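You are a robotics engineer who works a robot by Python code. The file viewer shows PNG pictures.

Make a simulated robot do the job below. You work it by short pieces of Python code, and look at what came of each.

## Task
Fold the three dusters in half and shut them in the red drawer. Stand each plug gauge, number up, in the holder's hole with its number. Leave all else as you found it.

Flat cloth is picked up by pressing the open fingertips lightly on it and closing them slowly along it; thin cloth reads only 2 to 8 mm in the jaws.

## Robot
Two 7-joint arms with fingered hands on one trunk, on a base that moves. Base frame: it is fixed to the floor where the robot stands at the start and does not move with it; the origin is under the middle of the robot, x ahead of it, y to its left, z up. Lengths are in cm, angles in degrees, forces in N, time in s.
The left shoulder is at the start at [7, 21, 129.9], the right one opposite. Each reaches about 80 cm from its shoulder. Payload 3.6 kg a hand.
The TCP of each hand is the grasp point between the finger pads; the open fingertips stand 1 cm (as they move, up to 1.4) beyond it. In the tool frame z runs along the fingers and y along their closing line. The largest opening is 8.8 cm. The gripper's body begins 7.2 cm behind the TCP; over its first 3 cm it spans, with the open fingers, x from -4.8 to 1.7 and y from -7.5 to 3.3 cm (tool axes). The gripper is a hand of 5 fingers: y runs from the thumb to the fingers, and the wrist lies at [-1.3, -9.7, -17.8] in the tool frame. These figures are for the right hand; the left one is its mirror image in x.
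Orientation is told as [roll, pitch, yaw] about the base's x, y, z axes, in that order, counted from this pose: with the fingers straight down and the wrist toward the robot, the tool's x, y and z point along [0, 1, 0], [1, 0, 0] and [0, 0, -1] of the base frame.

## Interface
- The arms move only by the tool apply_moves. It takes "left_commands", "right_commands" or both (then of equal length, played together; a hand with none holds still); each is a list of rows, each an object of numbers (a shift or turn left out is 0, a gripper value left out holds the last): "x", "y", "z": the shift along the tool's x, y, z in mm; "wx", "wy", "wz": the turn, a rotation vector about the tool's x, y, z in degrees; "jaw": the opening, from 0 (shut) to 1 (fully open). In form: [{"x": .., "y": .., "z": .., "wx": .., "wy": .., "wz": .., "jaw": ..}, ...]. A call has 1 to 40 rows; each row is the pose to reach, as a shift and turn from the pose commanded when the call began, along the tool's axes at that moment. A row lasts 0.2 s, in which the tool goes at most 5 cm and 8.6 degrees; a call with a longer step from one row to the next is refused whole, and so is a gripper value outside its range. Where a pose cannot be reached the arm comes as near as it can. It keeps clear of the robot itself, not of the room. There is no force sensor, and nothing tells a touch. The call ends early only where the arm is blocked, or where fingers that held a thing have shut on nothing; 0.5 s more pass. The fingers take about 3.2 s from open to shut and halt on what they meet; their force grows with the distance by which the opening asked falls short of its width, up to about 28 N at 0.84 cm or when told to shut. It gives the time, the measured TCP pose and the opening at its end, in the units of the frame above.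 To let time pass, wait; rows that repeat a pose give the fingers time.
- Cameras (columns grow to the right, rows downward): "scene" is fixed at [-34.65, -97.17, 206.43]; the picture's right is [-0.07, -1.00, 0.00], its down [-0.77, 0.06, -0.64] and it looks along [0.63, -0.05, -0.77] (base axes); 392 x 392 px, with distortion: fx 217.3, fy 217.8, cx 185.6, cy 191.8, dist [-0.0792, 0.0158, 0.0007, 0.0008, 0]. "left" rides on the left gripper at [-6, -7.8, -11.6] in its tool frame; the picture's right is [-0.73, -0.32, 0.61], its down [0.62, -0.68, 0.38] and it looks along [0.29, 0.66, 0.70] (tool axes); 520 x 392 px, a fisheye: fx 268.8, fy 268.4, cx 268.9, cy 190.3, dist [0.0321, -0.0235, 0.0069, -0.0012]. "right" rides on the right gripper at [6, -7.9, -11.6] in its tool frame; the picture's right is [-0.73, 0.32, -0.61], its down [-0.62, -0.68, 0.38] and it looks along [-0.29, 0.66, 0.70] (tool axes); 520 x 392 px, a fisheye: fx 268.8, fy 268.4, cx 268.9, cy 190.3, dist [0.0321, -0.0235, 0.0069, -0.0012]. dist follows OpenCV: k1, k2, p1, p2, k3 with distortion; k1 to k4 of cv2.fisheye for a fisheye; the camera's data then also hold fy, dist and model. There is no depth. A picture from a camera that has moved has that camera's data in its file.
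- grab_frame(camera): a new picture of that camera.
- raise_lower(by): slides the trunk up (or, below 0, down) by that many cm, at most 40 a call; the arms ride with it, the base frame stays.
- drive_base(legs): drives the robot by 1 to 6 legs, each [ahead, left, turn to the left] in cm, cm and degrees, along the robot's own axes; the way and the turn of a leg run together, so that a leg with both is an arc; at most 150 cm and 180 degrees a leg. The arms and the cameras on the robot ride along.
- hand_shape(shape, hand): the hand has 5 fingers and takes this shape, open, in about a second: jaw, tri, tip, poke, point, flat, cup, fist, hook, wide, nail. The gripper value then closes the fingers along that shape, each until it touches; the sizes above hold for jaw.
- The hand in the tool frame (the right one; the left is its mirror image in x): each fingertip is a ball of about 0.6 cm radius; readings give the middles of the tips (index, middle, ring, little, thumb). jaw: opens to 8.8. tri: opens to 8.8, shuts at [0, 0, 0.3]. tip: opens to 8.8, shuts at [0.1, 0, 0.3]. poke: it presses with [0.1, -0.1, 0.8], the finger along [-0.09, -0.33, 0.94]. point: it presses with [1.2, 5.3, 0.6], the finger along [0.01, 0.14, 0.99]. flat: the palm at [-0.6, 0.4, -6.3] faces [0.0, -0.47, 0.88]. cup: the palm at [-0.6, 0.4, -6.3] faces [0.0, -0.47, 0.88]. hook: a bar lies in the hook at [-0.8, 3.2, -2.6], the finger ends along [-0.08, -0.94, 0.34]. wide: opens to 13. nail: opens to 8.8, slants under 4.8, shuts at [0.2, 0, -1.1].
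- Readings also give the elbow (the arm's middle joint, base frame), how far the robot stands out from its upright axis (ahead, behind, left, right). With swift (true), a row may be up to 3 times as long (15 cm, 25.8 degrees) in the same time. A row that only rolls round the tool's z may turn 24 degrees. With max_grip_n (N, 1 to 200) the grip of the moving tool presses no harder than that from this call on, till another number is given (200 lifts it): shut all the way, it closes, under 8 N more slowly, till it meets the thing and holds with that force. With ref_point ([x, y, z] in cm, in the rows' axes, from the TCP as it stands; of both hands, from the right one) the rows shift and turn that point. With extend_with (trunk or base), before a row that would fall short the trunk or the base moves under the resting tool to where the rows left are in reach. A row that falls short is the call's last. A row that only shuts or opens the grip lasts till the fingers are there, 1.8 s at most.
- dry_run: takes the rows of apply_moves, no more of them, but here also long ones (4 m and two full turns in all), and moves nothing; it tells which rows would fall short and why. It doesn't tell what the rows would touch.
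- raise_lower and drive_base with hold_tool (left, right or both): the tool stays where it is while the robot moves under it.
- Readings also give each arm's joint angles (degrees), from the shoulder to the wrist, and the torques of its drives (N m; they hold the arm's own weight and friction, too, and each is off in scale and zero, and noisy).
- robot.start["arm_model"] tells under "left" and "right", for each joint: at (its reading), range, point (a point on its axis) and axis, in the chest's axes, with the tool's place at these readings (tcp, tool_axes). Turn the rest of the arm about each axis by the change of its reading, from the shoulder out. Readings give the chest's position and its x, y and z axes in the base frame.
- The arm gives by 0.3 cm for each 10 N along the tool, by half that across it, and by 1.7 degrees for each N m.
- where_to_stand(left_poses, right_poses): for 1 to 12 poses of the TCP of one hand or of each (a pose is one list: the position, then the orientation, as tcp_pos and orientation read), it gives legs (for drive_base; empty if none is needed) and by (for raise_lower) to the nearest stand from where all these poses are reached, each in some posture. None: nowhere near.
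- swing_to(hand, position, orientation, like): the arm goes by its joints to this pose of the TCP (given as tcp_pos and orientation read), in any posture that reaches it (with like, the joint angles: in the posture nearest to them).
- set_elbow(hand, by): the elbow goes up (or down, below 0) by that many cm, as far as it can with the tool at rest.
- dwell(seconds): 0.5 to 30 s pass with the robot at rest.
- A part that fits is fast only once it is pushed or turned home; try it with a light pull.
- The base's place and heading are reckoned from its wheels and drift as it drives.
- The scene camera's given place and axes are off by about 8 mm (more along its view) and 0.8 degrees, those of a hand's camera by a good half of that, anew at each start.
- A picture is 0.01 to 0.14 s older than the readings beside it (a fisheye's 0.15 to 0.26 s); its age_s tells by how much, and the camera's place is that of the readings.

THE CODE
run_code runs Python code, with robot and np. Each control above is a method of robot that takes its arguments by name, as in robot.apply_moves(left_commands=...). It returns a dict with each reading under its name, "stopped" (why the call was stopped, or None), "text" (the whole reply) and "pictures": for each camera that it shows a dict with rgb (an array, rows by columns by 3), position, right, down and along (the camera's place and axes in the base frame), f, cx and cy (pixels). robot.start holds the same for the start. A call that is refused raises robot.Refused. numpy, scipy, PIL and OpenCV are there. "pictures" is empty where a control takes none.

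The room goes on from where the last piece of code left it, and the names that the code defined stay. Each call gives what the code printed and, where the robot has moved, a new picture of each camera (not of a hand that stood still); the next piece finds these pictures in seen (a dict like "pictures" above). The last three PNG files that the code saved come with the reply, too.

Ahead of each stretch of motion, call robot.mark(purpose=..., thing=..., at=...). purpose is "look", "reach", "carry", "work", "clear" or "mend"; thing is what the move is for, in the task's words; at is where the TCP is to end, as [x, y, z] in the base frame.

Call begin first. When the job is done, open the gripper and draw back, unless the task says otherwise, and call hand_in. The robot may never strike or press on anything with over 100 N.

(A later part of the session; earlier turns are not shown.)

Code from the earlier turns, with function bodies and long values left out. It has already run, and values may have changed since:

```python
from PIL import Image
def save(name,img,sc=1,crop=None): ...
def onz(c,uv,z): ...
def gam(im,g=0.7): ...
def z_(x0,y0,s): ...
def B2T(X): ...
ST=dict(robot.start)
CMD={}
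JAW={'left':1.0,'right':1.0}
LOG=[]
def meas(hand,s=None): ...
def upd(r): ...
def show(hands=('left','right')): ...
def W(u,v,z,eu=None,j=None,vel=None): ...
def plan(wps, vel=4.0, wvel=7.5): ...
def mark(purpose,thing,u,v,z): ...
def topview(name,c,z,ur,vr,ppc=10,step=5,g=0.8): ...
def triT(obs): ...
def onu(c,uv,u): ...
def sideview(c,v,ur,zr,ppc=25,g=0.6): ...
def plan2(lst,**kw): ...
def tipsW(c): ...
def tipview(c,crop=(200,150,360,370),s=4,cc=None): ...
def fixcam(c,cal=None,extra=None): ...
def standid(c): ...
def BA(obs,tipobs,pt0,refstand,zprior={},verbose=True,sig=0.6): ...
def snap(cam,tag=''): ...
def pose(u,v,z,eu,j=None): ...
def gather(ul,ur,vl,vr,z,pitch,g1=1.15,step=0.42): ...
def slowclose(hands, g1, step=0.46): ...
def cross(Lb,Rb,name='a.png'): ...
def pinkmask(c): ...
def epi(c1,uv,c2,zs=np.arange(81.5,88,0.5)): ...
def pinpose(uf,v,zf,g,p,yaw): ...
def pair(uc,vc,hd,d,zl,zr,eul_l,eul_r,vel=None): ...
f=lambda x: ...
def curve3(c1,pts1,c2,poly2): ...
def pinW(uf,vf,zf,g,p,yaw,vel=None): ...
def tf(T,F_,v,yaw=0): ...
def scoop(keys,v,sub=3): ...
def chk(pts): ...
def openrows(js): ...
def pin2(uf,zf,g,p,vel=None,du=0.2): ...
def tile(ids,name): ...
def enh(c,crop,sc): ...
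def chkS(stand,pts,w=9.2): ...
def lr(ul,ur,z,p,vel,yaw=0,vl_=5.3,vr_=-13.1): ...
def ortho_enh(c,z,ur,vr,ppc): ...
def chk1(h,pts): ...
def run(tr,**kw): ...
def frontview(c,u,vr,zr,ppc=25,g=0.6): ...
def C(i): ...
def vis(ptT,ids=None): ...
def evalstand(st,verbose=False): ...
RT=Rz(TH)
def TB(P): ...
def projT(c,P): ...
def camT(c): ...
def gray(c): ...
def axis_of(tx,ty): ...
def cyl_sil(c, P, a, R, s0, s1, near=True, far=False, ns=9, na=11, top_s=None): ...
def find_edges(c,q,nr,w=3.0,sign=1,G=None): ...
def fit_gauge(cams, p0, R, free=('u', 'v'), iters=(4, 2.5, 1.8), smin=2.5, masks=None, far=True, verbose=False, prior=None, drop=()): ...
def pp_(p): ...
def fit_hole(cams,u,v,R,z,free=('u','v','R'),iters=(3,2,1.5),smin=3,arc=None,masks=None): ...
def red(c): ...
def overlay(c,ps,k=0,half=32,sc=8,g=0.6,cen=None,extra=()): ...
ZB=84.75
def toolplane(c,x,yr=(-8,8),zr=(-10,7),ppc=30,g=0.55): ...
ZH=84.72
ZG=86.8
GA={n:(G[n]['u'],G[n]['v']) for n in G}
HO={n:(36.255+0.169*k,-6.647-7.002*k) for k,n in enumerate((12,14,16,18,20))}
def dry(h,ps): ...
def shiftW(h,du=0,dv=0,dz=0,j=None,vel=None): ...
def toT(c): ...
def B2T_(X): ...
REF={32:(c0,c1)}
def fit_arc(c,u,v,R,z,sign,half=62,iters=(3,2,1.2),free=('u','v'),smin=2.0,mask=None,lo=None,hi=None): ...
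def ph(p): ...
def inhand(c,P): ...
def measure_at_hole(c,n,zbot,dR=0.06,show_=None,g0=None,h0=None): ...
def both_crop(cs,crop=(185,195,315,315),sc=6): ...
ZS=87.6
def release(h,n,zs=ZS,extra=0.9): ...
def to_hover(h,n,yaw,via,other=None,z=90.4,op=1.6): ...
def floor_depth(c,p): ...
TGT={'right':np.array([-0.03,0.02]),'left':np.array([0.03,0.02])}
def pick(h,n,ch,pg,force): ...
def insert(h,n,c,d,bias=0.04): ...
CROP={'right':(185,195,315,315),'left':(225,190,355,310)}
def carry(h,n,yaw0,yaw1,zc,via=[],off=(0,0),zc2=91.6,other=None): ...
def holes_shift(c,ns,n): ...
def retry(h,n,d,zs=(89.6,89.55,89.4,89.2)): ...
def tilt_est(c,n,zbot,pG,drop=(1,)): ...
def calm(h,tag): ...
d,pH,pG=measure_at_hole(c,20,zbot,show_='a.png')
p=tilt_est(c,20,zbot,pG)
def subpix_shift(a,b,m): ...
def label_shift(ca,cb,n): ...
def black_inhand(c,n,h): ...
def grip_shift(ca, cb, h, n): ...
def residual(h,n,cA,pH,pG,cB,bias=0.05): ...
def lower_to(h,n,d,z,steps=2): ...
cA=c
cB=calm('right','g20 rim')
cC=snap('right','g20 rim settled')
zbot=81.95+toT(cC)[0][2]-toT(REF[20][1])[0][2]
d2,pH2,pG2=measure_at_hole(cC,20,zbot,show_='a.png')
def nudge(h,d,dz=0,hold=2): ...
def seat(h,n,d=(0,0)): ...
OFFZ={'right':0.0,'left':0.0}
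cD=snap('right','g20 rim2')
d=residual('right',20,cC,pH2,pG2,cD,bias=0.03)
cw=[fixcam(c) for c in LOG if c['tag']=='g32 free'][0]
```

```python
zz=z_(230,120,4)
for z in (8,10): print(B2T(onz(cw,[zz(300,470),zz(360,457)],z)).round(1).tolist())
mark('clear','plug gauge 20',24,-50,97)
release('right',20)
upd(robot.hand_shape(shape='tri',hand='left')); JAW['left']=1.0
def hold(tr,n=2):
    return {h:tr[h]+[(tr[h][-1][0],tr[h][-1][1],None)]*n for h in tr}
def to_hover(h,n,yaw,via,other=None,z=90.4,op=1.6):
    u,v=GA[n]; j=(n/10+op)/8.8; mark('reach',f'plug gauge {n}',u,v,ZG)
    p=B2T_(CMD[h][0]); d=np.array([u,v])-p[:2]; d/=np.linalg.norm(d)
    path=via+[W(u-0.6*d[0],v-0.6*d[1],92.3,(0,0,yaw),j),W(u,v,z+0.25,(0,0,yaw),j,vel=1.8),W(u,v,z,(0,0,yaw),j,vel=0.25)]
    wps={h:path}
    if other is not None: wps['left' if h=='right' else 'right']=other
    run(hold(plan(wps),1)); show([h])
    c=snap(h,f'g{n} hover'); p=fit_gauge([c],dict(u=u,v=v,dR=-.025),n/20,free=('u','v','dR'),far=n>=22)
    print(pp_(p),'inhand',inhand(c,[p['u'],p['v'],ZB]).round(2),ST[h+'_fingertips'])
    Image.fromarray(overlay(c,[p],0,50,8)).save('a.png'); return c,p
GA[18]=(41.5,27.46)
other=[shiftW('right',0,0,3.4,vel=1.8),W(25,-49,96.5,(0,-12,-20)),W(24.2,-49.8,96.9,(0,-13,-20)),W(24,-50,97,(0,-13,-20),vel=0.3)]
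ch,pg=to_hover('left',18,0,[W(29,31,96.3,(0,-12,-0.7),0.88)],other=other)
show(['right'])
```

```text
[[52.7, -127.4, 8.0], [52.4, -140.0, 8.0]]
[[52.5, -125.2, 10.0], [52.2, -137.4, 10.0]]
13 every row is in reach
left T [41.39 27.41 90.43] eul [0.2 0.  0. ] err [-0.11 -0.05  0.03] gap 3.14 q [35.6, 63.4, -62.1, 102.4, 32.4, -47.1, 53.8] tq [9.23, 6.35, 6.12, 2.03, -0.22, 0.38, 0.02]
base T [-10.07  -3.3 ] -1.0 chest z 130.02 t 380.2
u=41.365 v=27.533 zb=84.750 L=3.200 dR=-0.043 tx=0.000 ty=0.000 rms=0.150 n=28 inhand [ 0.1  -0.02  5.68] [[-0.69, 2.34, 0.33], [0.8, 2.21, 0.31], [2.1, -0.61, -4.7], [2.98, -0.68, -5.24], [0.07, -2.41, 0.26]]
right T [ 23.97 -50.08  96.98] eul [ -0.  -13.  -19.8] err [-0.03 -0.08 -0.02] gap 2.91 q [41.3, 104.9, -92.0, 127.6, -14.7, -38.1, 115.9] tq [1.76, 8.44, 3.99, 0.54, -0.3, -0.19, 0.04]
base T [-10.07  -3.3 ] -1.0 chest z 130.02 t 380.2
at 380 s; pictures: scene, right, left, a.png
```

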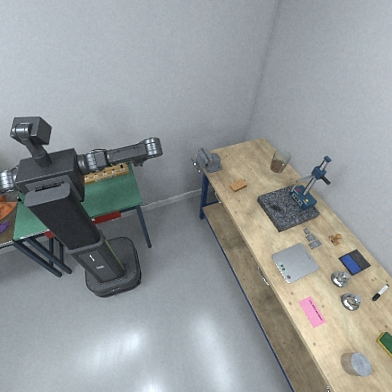

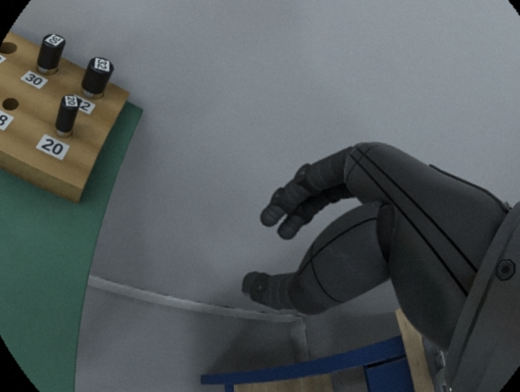

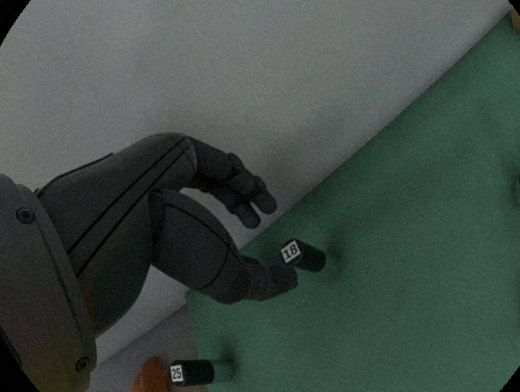

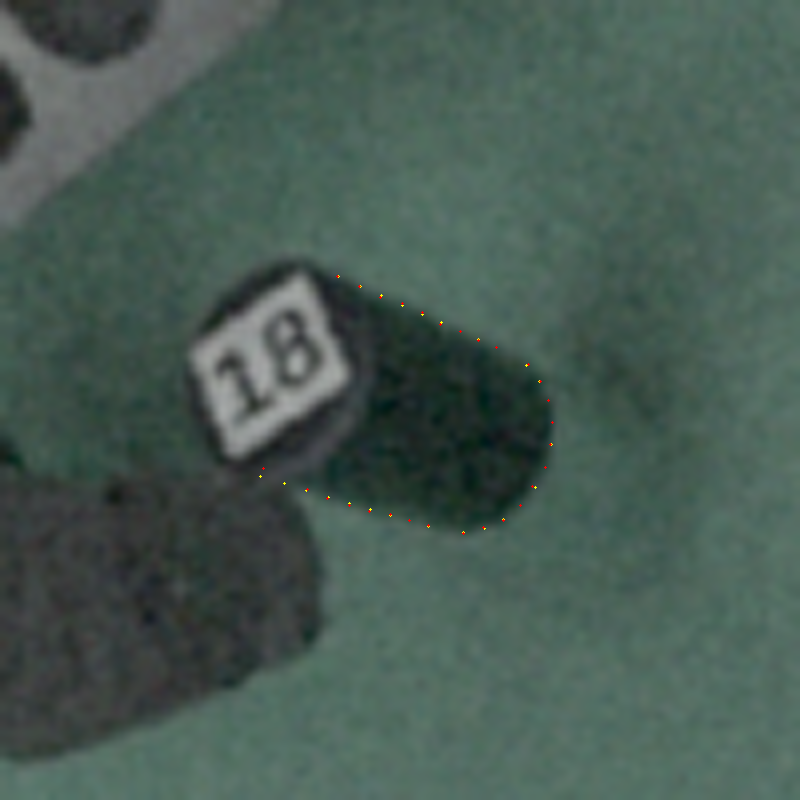

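```python
TGT['left']=np.array([0.05,-0.02])
def carry(h,n,yaw0,yaw1,zc,via=[],off=(0,0),zc2=91.6,zh=90.2):
    hu,hv=HO[n][0]+off[0],HO[n][1]+off[1]; mark('carry',f'plug gauge {n}',hu,hv,ZS)
    p=B2T_(CMD[h][0]); nx=np.array(via[0][:2]) if via else np.array([hu,hv]); pv=np.array(via[-1][:2]) if via else p[:2]
    d0=nx-p[:2]; d0/=np.linalg.norm(d0); d1=np.array([hu,hv])-pv; d1/=np.linalg.norm(d1)
    path=[shiftW(h,0,0,2.0,vel=1.4),W(p[0]+1.5*d0[0],p[1]+1.5*d0[1],zc,(0,0,yaw0+0.04*(yaw1-yaw0)),vel=2.8)]+[W(a,b,z,(0,0,y)) for a,b,z,y in via]+[W(hu-2*d1[0],hv-2*d1[1],zc2,(0,0,yaw1-0.04*(yaw1-yaw0)),vel=3.6),W(hu,hv,91.0,(0,0,yaw1),vel=1.6),W(hu,hv,zh,(0,0,yaw1),vel=0.6)]
    run(hold(plan({h:path}),2)); show([h])
    c=snap(h,f'g{n} over hole'); zbot=81.95+toT(c)[0][2]-toT(REF[n][1])[0][2]
    d,pH,pG=measure_at_hole(c,n,zbot,show_='a.png'); return c,d,pH,pG
c0,c1=pick('left',18,ch,pg,12)
c2,d,pH,pG=carry('left',18,0,-30,91.8,via=[(41.5,8,91.8,-12)],off=(0.08,0.0))
Image.fromarray(both_crop([c0,c1,c2],CROP['left'],4)).save('b.png')
```

```text
3 every row is in reach
gap 1.02 [[-0.79, 1.34, 0.41], [0.72, 1.09, 0.35]] [-0.04, -1.0, 0.16] [41.41 27.52 86.82]
23 every row is in reach
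left T [ 36.84 -27.71  90.14] eul [  0.   0. -30.] err [-0.   -0.05 -0.06] gap 1.06 q [54.9, -15.5, -89.1, 59.8, 23.8, -59.7, 59.2] tq [13.31, -5.27, 5.05, 2.76, -0.31, 0.35, 0.0]
base T [-10.07  -3.3 ] -1.0 chest z 130.09 t 388.3
hole u=36.932 v=-27.622 R=0.960 z=84.720 rms=0.137 n=36 | foot u=37.110 v=-27.802 R=0.900 z=85.270 rms=0.223 n=32 | corr [-0.18  0.18] | inhand [0.05 0.28 4.87]
at 388 s; pictures: scene, left, a.png, b.png
```

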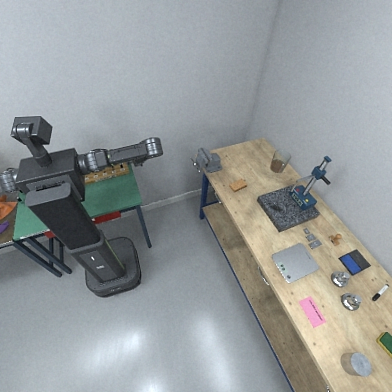

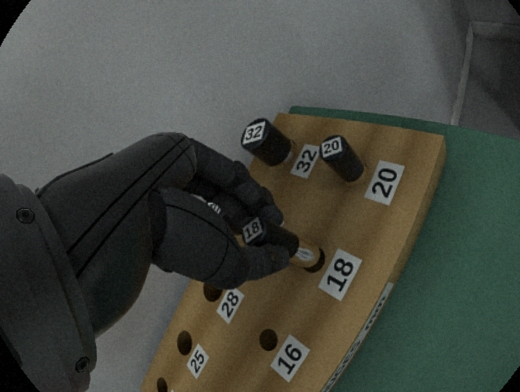

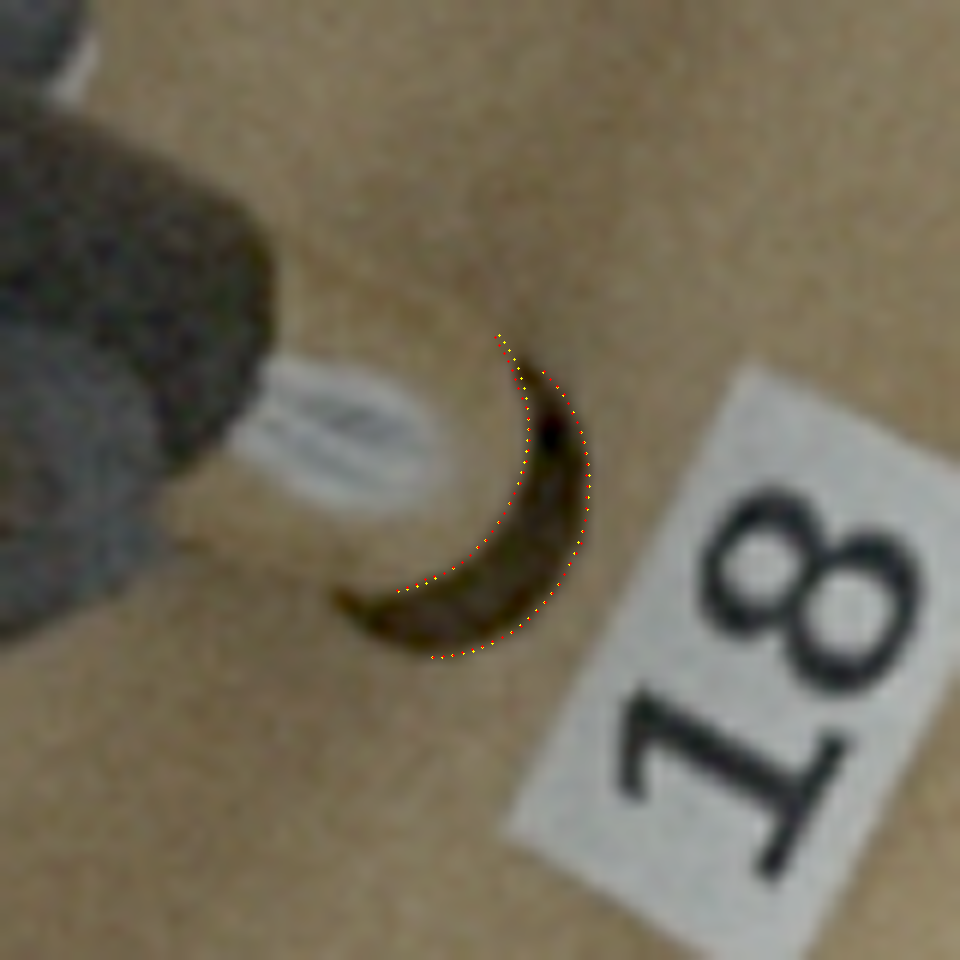

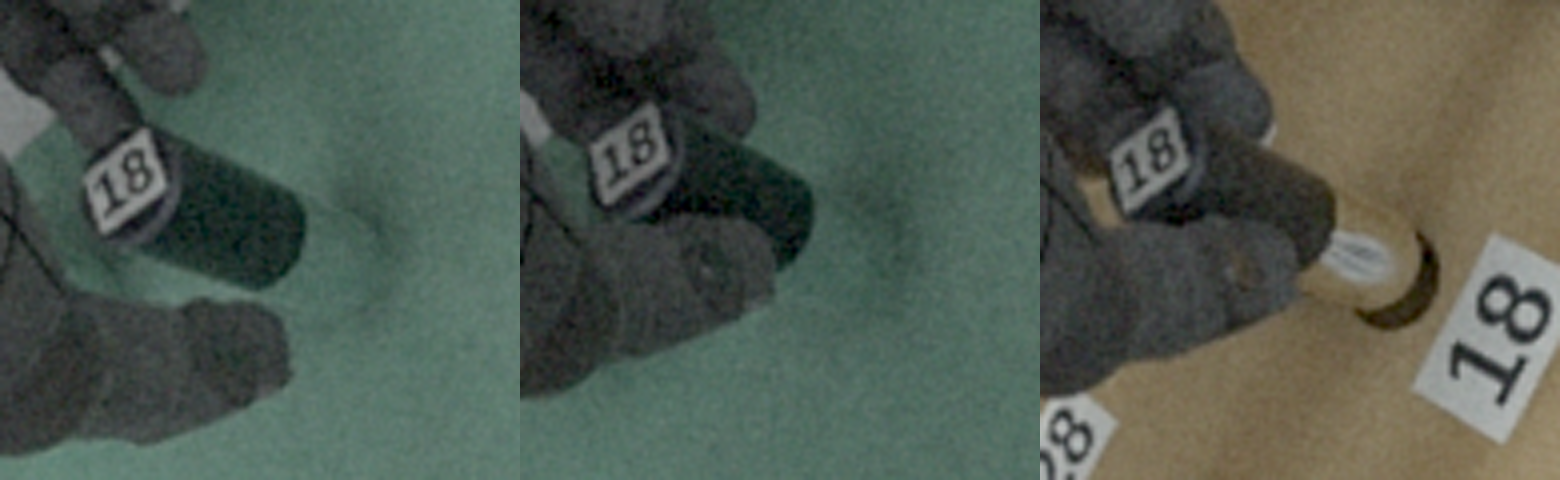

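```python
def put(h,n,c,d,pH,pG,bias=0.03,tol=0.06):
    vd=np.array(HO[n])-camT(c)[:2]; vd/=np.linalg.norm(vd); d=np.array(d)+bias*vd
    if np.linalg.norm(d)>0.05:
        dz=(ZH+0.3)-pG['z']; nudge(h,d,dz,2)
        cD=snap(h,f'g{n} rim'); d=residual(h,n,c,pH,pG,cD,bias=bias)
        if np.linalg.norm(d)>0.12: Image.fromarray(both_crop([c,cD],CROP[h])).save('b.png'); raise RuntimeError('still off')
    return seat(h,n,d*0.8)
OFFZ['left']=-0.03
ca,cb=put('left',18,c2,d,pH,pG)
```

```text
3 every row is in reach
label [-0.04  0.02] 0.985 grip shift [-0. -0.] 0.985 foot z 0.33 residual [0.01 0.01]
3 every row is in reach
z err -0.03 0.03 [12.06, -5.92, 4.47, 2.54, -0.22, 0.38, 0.03] [ 36.66 -27.44  89.26]
4 every row is in reach
left T [ 36.66 -27.44  87.51] eul [ -0.   -0.1 -30. ] err [-0.04  0.02  0.08] gap 1.06 q [52.3, -16.2, -90.1, 55.9, 21.7, -56.0, 59.4] tq [11.2, -5.23, 3.94, 2.24, -0.11, 0.28, 0.02]
base T [-10.07  -3.3 ] -1.0 chest z 130.1 t 391.0
at 391 s; pictures: scene, left, b.png
```

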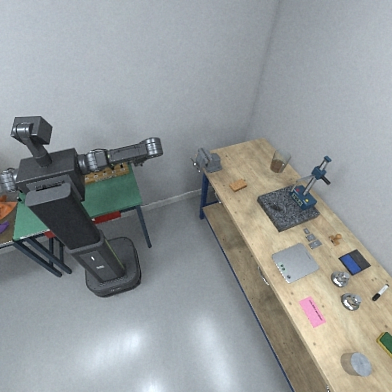

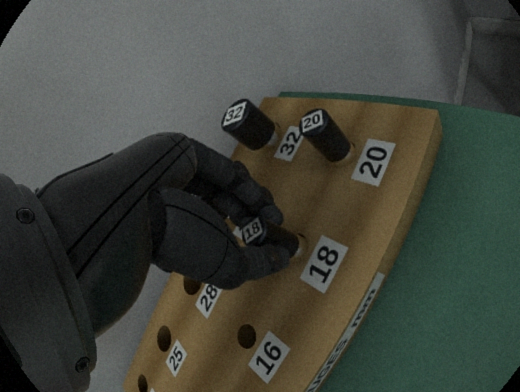

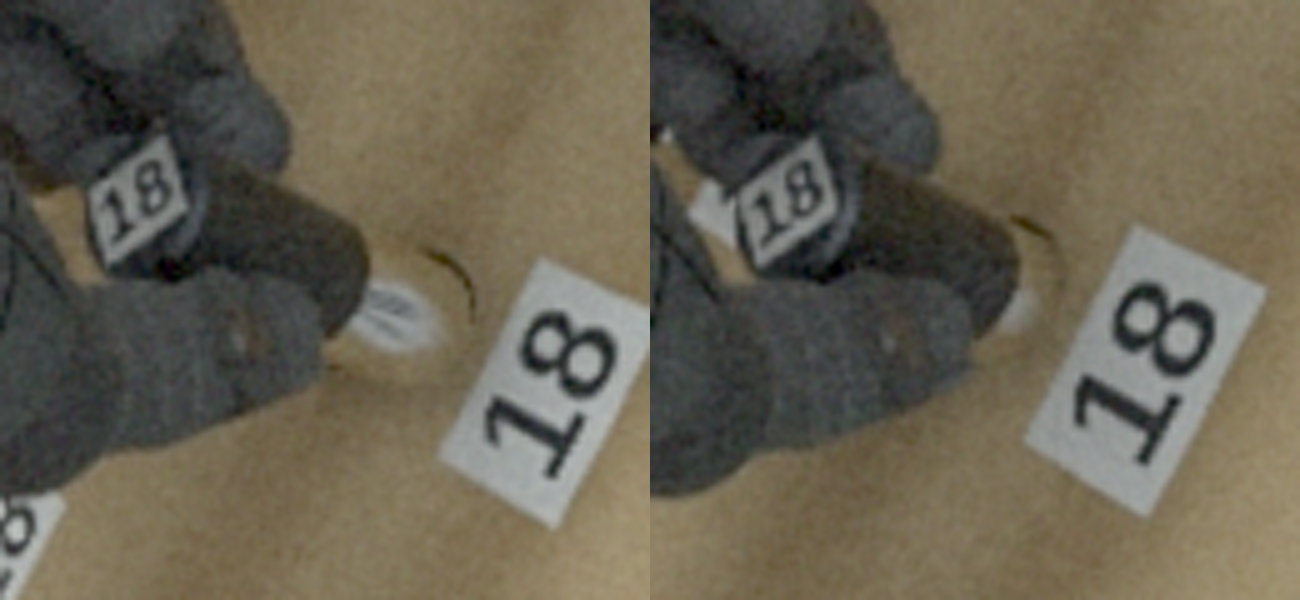

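```python
mark('clear','plug gauge 18',*HO[18],91.5)
release('left',18,zs=87.5)
GA[28]=(43.88,33.42)
ch,pg=to_hover('left',28,52,[shiftW('left',0,0,3.2,vel=1.8),W(37,-24.5,92.3,(0,0,-26),vel=3)],op=1.4)
```

```text
22 every row is in reach
left T [43.8  33.39 90.47] eul [-0.2  0.  52. ] err [-0.08 -0.03  0.07] gap 4.06 q [79.4, 54.5, -116.1, 91.9, 39.9, -65.6, 115.7] tq [12.34, 0.72, 5.51, 0.04, -0.35, -0.3, 0.02]
base T [-10.07  -3.3 ] -1.0 chest z 130.03 t 398.1
u=43.800 v=33.383 zb=84.750 L=3.200 dR=-0.035 tx=0.000 ty=0.000 rms=0.176 n=37 inhand [ 0.02 -0.01  5.72] [[-0.68, 2.59, 0.36], [0.76, 2.6, 0.27], [2.14, -0.68, -4.63], [3.07, -0.68, -5.11], [-0.01, -2.7, 0.26]]
at 398 s; pictures: scene, left, a.png
```

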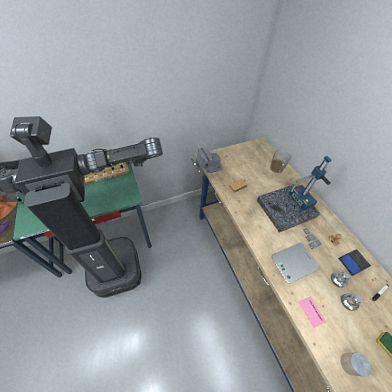

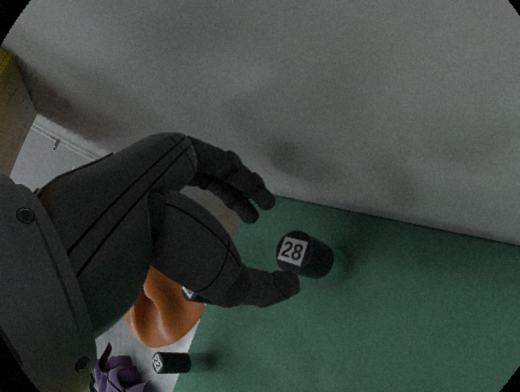

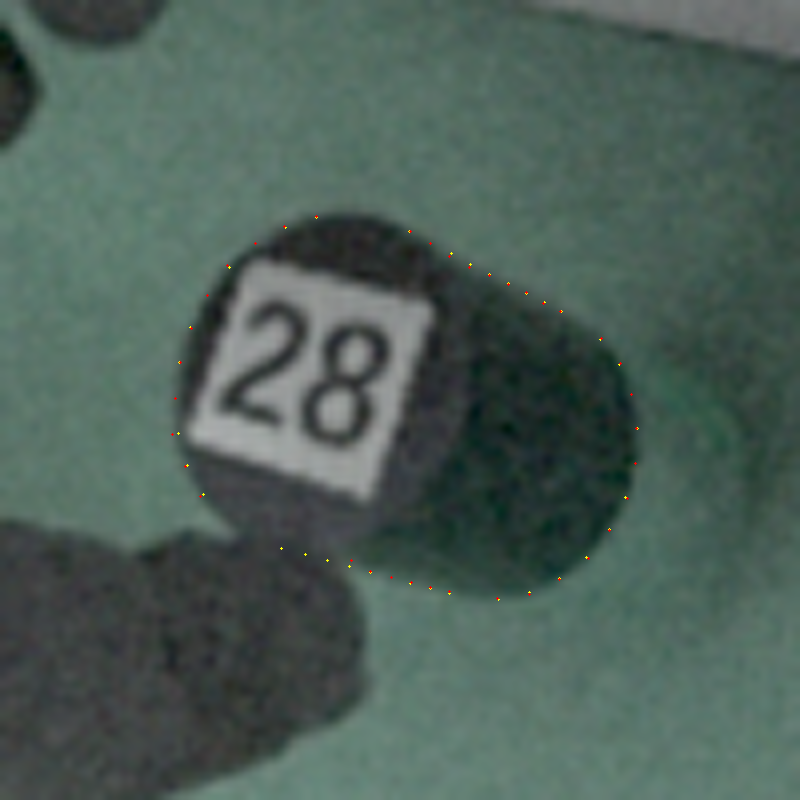

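```python
TGT['left']=np.array([0.04,0.06])
c0,c1=pick('left',28,ch,pg,18)
c2,d,pH,pG=carry('left',28,52,-27,91.6,via=[(42.3,22,91.6,35),(42.8,-5,91.6,-6)],off=(0.02,0.05))
Image.fromarray(both_crop([c0,c1,c2],CROP['left'],4)).save('b.png')
```

```text
3 every row is in reach
gap 2.05 [[-0.71, 1.68, 0.23], [0.81, 1.59, 0.27]] [-0.01, -1.61, 0.28] [43.71 33.31 86.83]
22 every row is in reach
left T [ 44.53 -20.4   90.15] eul [  0.1   0.2 -26.8] err [-0.04 -0.05 -0.05] gap 1.95 q [66.6, -7.1, -99.9, 58.4, 39.5, -49.5, 61.1] tq [17.07, -2.9, 5.88, 1.27, -0.41, 0.36, 0.04]
base T [-10.07  -3.3 ] -1.0 chest z 130.08 t 406.0
hole u=44.737 v=-20.381 R=1.460 z=84.720 rms=0.007 n=36 | foot u=44.840 v=-20.306 R=1.400 z=85.270 rms=0.140 n=32 | corr [-0.1  -0.07] | inhand [0.22 0.25 4.88]
at 406 s; pictures: scene, left, a.png, b.png
```

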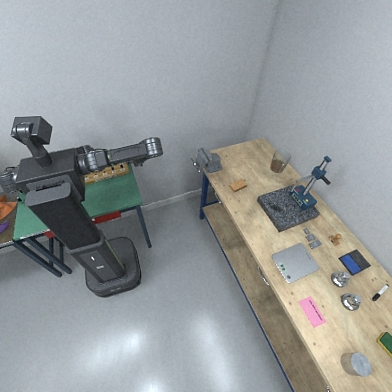

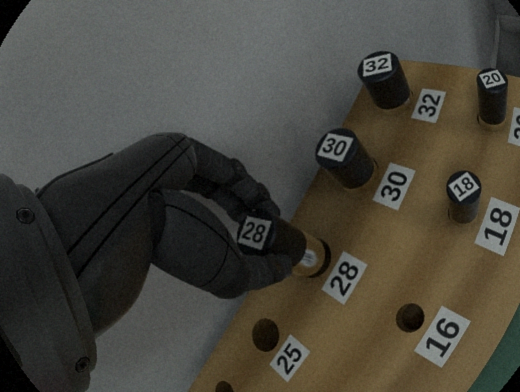

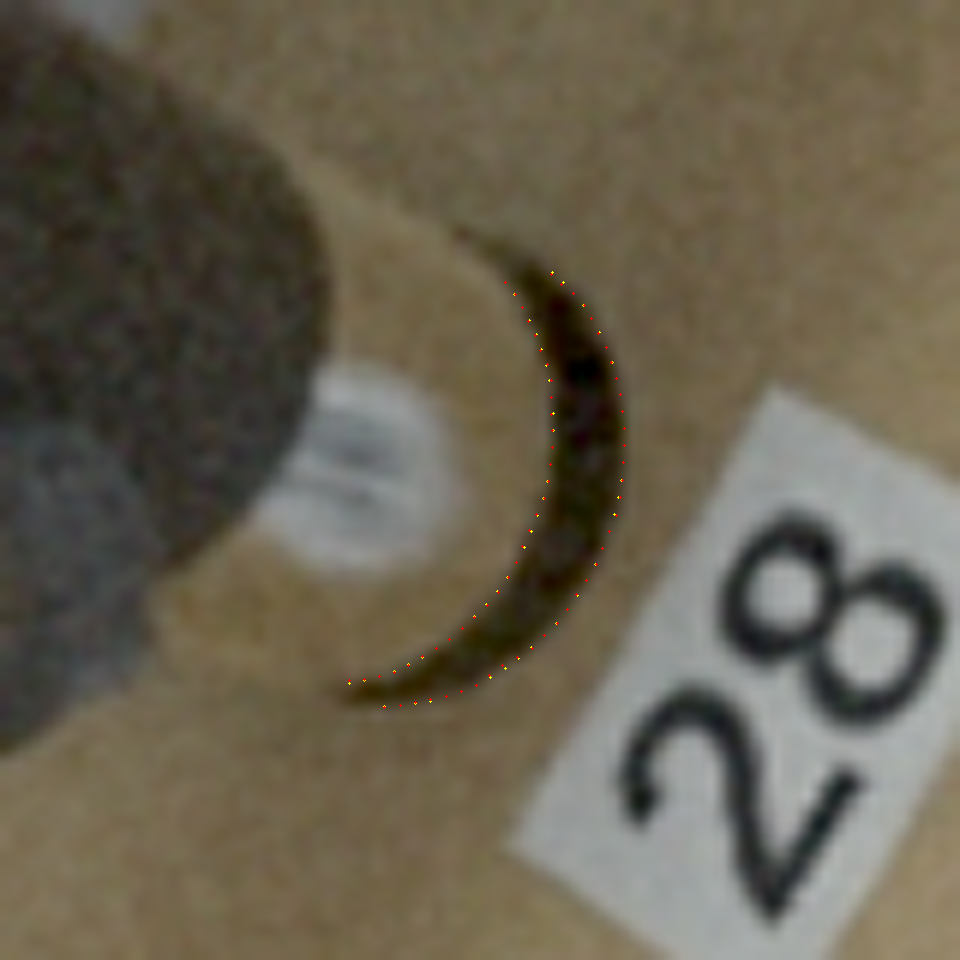

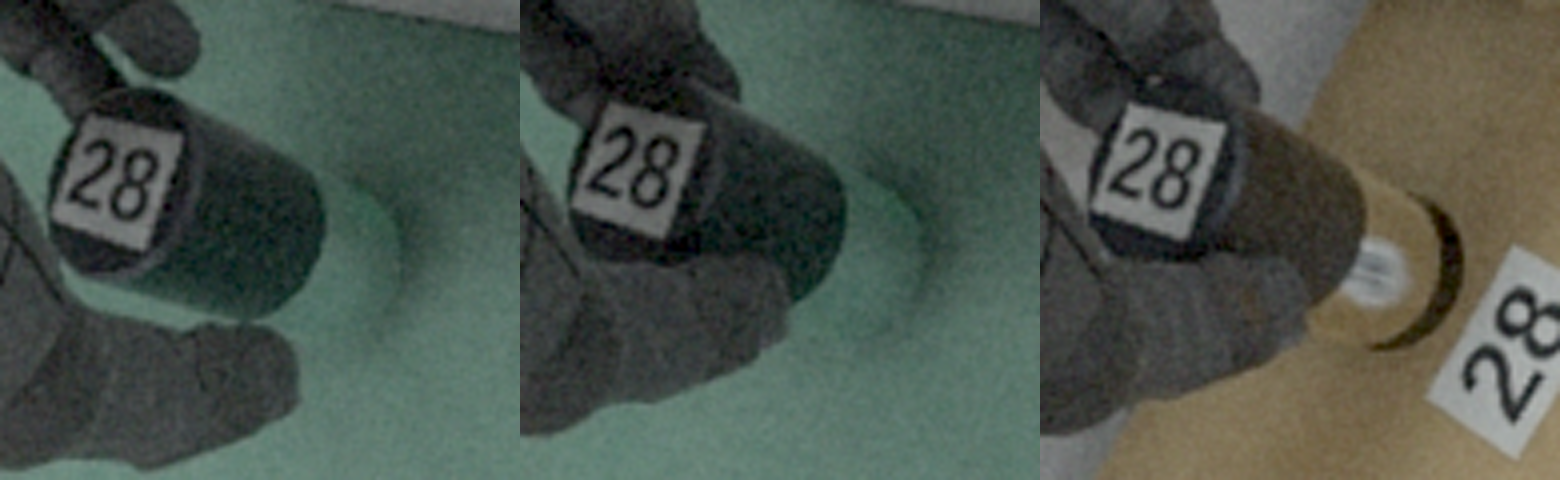

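```python
ca,cb=put('left',28,c2,d,pH,pG)
```

```text
3 every row is in reach
label [0.02 0.01] 0.988 grip shift [0. 0.] 0.995 foot z 0.37 residual [-0.01 -0.05]
3 every row is in reach
z err 0.02 -0.02 [15.8, -3.47, 5.51, 2.18, -0.3, 0.43, 0.04] [ 44.42 -20.45  89.22]
4 every row is in reach
left T [ 44.43 -20.42  87.62] eul [  0.1   0.2 -26.8] err [-0.05  0.05  0.18] gap 1.95 q [58.8, -8.5, -91.5, 53.0, 32.0, -49.0, 54.9] tq [12.62, -4.49, 4.26, 1.89, 0.05, 0.34, -0.04]
base T [-10.07  -3.3 ] -1.0 chest z 130.05 t 409.0
at 409 s; pictures: scene, left, b.png
```

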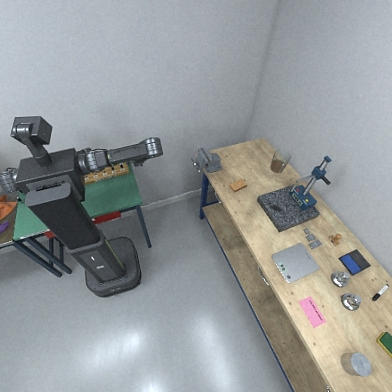

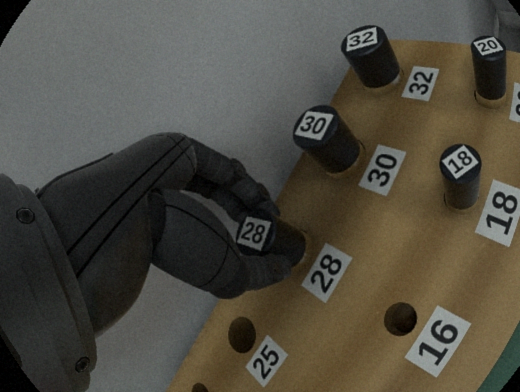

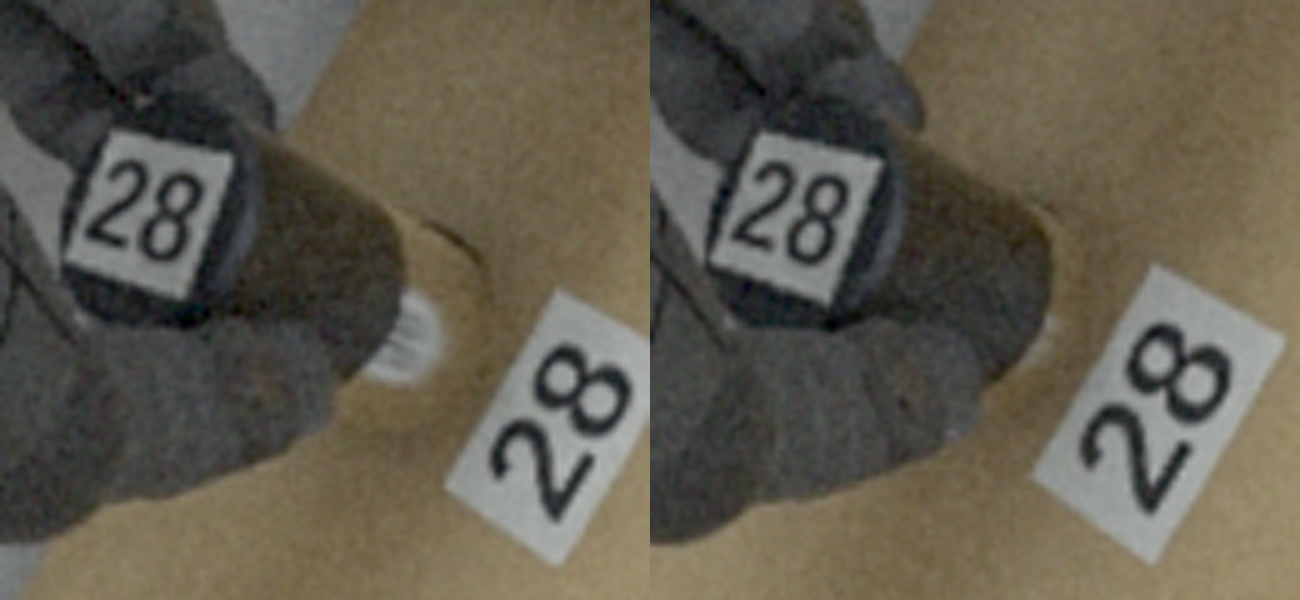

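```python
cg=[fixcam(c) for c in LOG if c['tag']=='gauge stand' and c['cam']=='left'][0]
kit=onu(cg,[(175/2,303/2),(5,160/2)],48.0); print(kit)
assert kit[:,1].min()>58
c18=[fixcam(c) for c in LOG if c['tag']=='g18 hover'][0]
p=fit_gauge([c18],dict(u=GA[25][0],v=GA[25][1],dR=-.035),1.25,free=('u','v'),far=False); print(pp_(p))
GA[25]=(37.6,41.65)
mark('clear','plug gauge 28',*HO[28],91.5)
release('left',28,zs=87.55,extra=0.8)
ch,pg=to_hover('left',25,5,[shiftW('left',0,0,3.2,vel=1.8),W(43.5,-17.5,92.3,(0,0,-25),vel=3)],op=1.5)
```

```text
[[ 48.    49.39 109.83]
 [ 48.    48.93 127.03]]
Traceback (most recent call last):
  File "code179", line 3, in <module>
    assert kit[:,1].min()>58
           ^^^^^^^^^^^^^^^^^
AssertionError
at 409 s; pictures: none, as the robot has not moved
```

```python
for i in (13,122,119,117):
    print(i,C(i)['cam'],camT(C(i)).round(1))
print('back bottom',triT([(C(13),(142/2,76/2)),(C(122),(116/2,250/2)),(cg,(176/2,303/2))]))
print('front bottom',triT([(C(13),(33/2,172/2)),(C(122),(56/2,310/2))]))
Image.fromarray(np.hstack([gam(C(i)['rgb'],0.7)[:260,:200] for i in (13,122,119)]+[gam(cg['rgb'],0.7)[:260,:200]])).resize((1600,520)).save('a.png')
```

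```text
13 left [  4.3  32.9 103.3]
122 left [-29.1  -7.1  93.2]
119 left [-20.2  -5.8 103.1]
117 left [ -7.3  -1.6 109.8]
back bottom (array([ 46.79,  48.32, 109.61]), array([ 0.7,  0.6, -2.5,  0.4,  0.5, -0.6]))
front bottom (array([ 29.11,  48.82, 109.9 ]), array([ 0.1,  0.1, -0.3, -0.1]))
at 409 s; pictures: a.png
```

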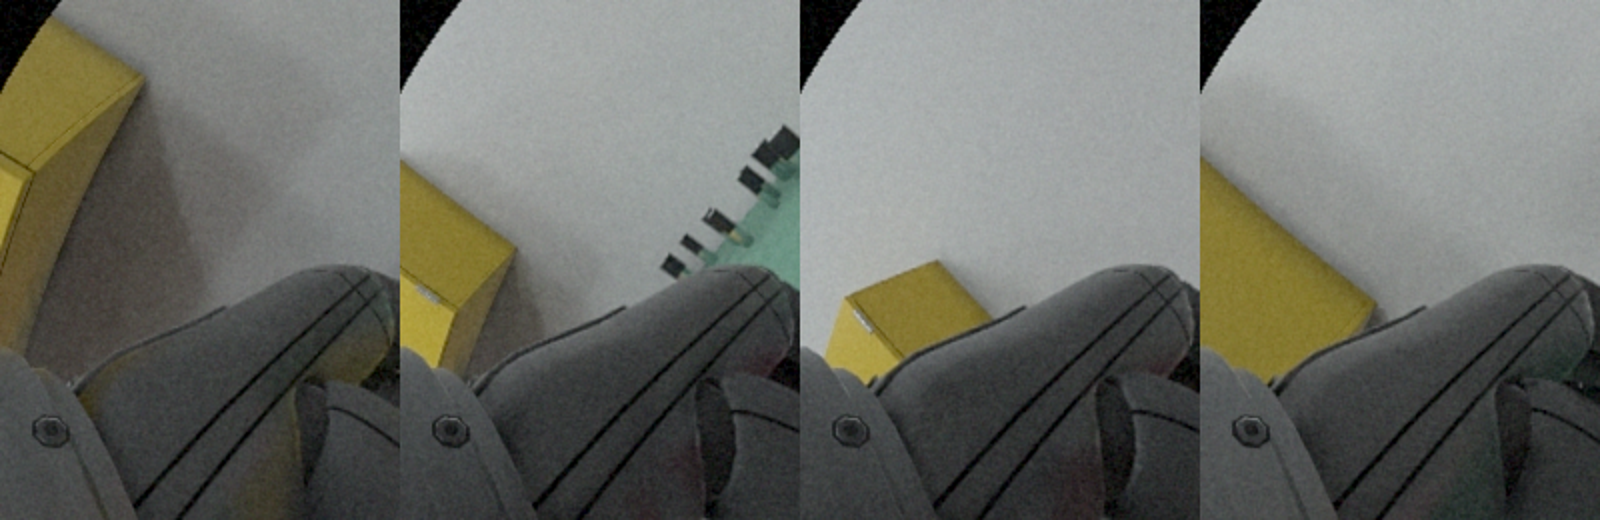

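```python
c18=[fixcam(c) for c in LOG if c['tag']=='g18 hover'][0]
p=fit_gauge([c18],dict(u=GA[25][0],v=GA[25][1],dR=-.035),1.25,free=('u','v'),far=False); print(pp_(p))
GA[25]=(37.6,41.65)
mark('clear','plug gauge 28',*HO[28],91.5)
release('left',28,zs=87.55,extra=0.8)
ch,pg=to_hover('left',25,32,[shiftW('left',0,0,3.2,vel=1.8),W(43.5,-17.5,92.3,(0,0,-24),vel=3)],op=1.5)
print(B2T(ST['left_elbow']))
```

```text
u=37.479 v=41.709 zb=84.750 L=3.200 dR=-0.035 tx=0.000 ty=0.000 rms=0.169 n=29
22 every row is in reach
left T [37.5  41.69 90.48] eul [ 0.   0.  32.1] err [-0.1   0.04  0.08] gap 3.87 q [46.5, 76.9, -80.3, 99.8, 29.3, -48.3, 86.5] tq [8.82, 6.14, 6.05, 0.76, -0.22, -0.03, -0.05]
base T [-10.07  -3.3 ] -1.0 chest z 130.06 t 416.1
u=37.513 v=41.798 zb=84.750 L=3.200 dR=-0.018 tx=0.000 ty=0.000 rms=0.148 n=38 inhand [0.09 0.07 5.73] [[-0.77, 2.51, 0.26], [0.69, 2.58, 0.29], [2.11, -0.62, -4.73], [2.99, -0.68, -5.11], [-0.02, -2.55, 0.31]]
[  5.28  46.58 123.7 ]
at 416 s; pictures: scene, left, a.png
```

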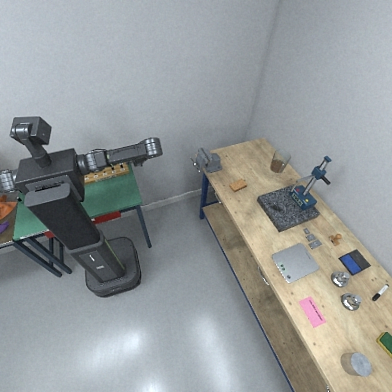

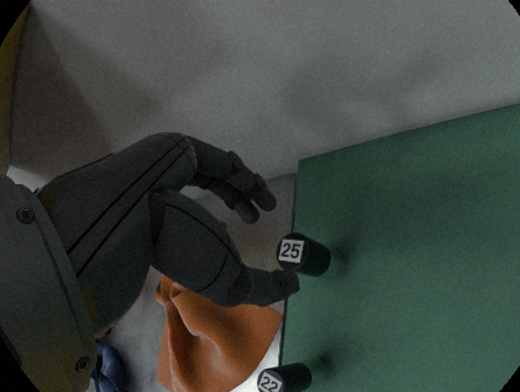

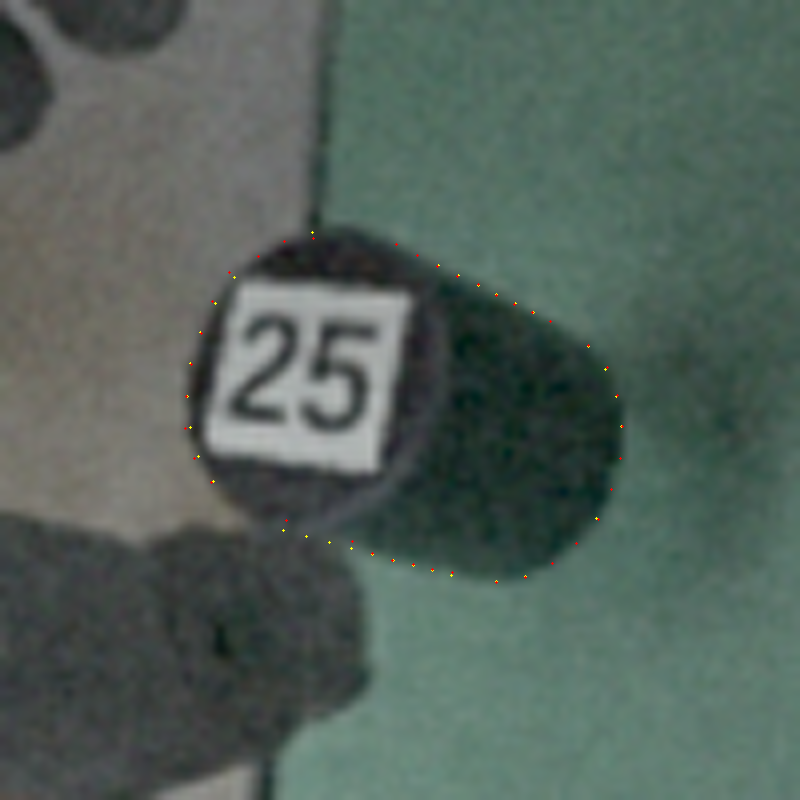

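```python
TGT['left']=np.array([0.08,0.13])
c0,c1=pick('left',25,ch,pg,17)
c2,d,pH,pG=carry('left',25,32,-27,91.6,via=[(42,15,91.6,3)],off=(-0.05,0.02))
Image.fromarray(both_crop([c0,c1,c2],CROP['left'],4)).save('b.png')
```

```text
3 every row is in reach
gap 1.79 [[-0.68, 1.15, 0.31], [0.74, 1.5, 0.27]] [0.03, -1.57, 0.15] [37.45 41.56 86.87]
22 every row is in reach
left T [ 44.29 -13.38  90.22] eul [  0.1   0.  -27. ] err [-0.04  0.02  0.02] gap 1.44 q [60.9, 7.7, -90.3, 75.0, 31.9, -54.6, 56.7] tq [16.18, -1.95, 6.52, 2.38, -0.3, 0.5, -0.03]
base T [-10.07  -3.3 ] -1.0 chest z 129.97 t 424.4
hole u=44.577 v=-13.332 R=1.310 z=84.720 rms=0.136 n=36 | foot u=44.637 v=-13.238 R=1.250 z=85.300 rms=0.152 n=32 | corr [-0.06 -0.09] | inhand [0.27 0.25 4.92]
at 424 s; pictures: scene, left, a.png, b.png
```

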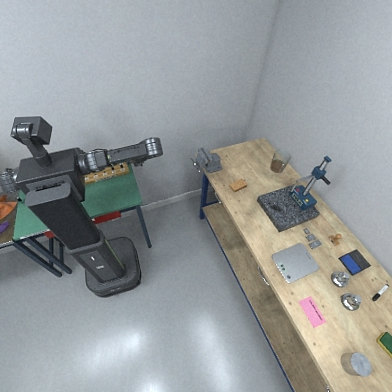

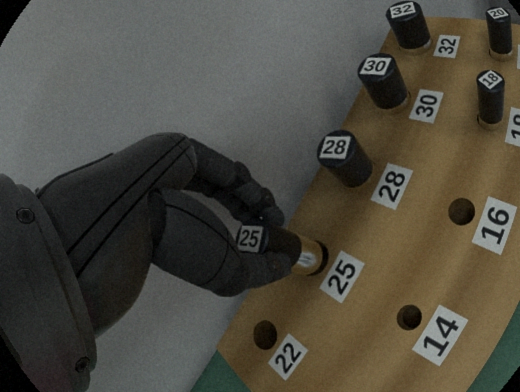

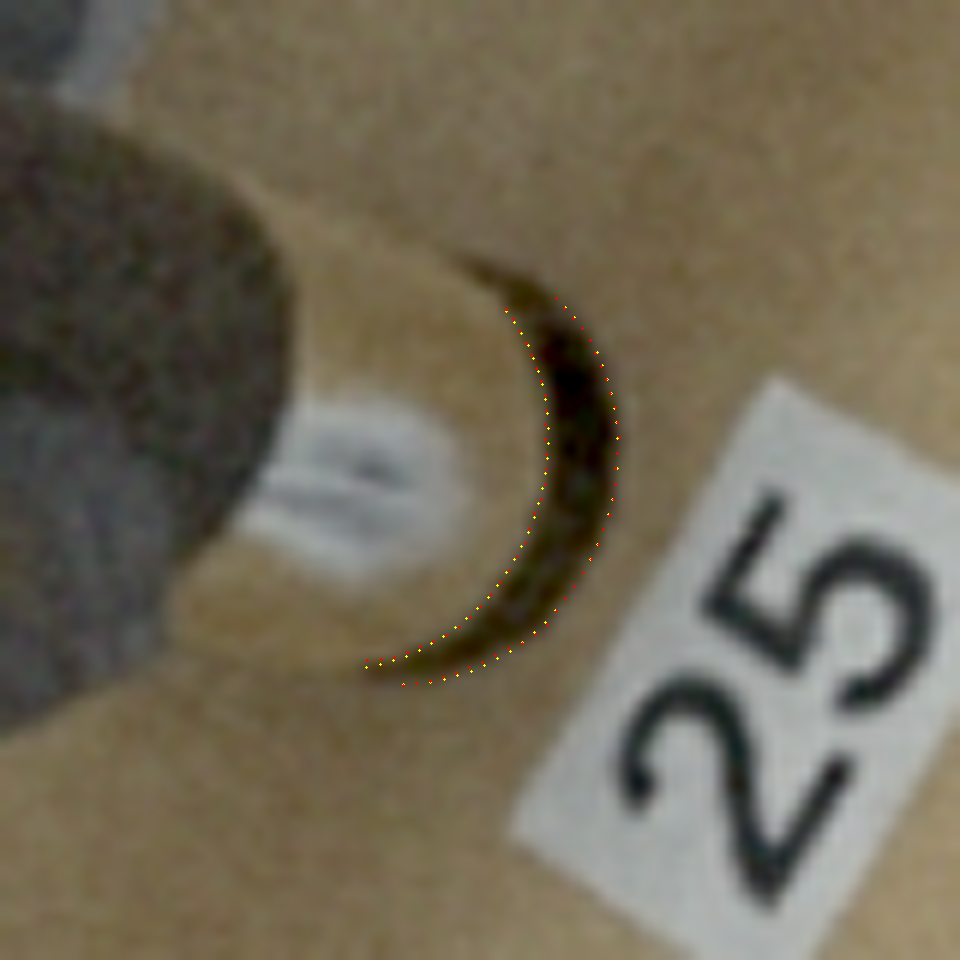

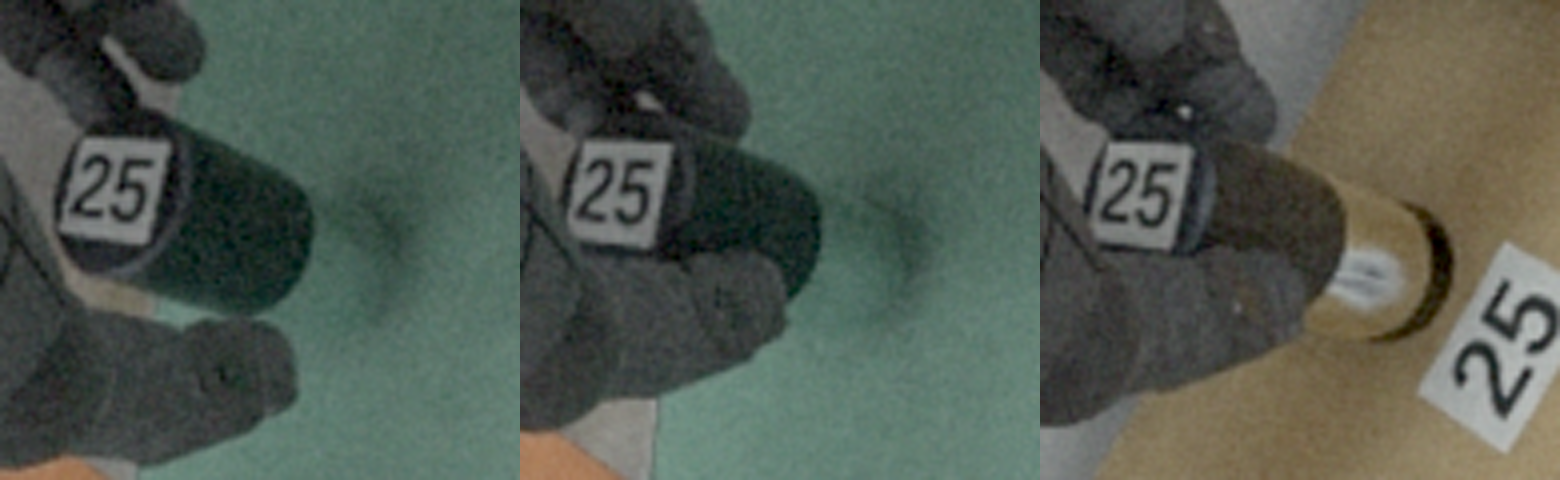

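```python
ca,cb=put('left',25,c2,d,pH,pG)
both_crop([ca,cb],CROP['left'],4)
```

```text
3 every row is in reach
label [-0.11 -0.12] 0.986 grip shift [0.   0.02] 0.983 foot z 0.28 residual [-0.11 -0.1 ]
Traceback (most recent call last):
  File "code183", line 1, in <module>
    ca,cb=put('left',25,c2,d,pH,pG)
          ~~~^^^^^^^^^^^^^^^^^^^^^^
  File "code175", line 6, in put
    if np.linalg.norm(d)>0.12: Image.fromarray(both_crop([c,cD],CROP[h])).save('b.png'); raise RuntimeError('still off')
                                                                                         ^^^^^^^^^^^^^^^^^^^^^^^^^^^^^^^
RuntimeError: still off
at 425 s; pictures: scene, left, b.png
```

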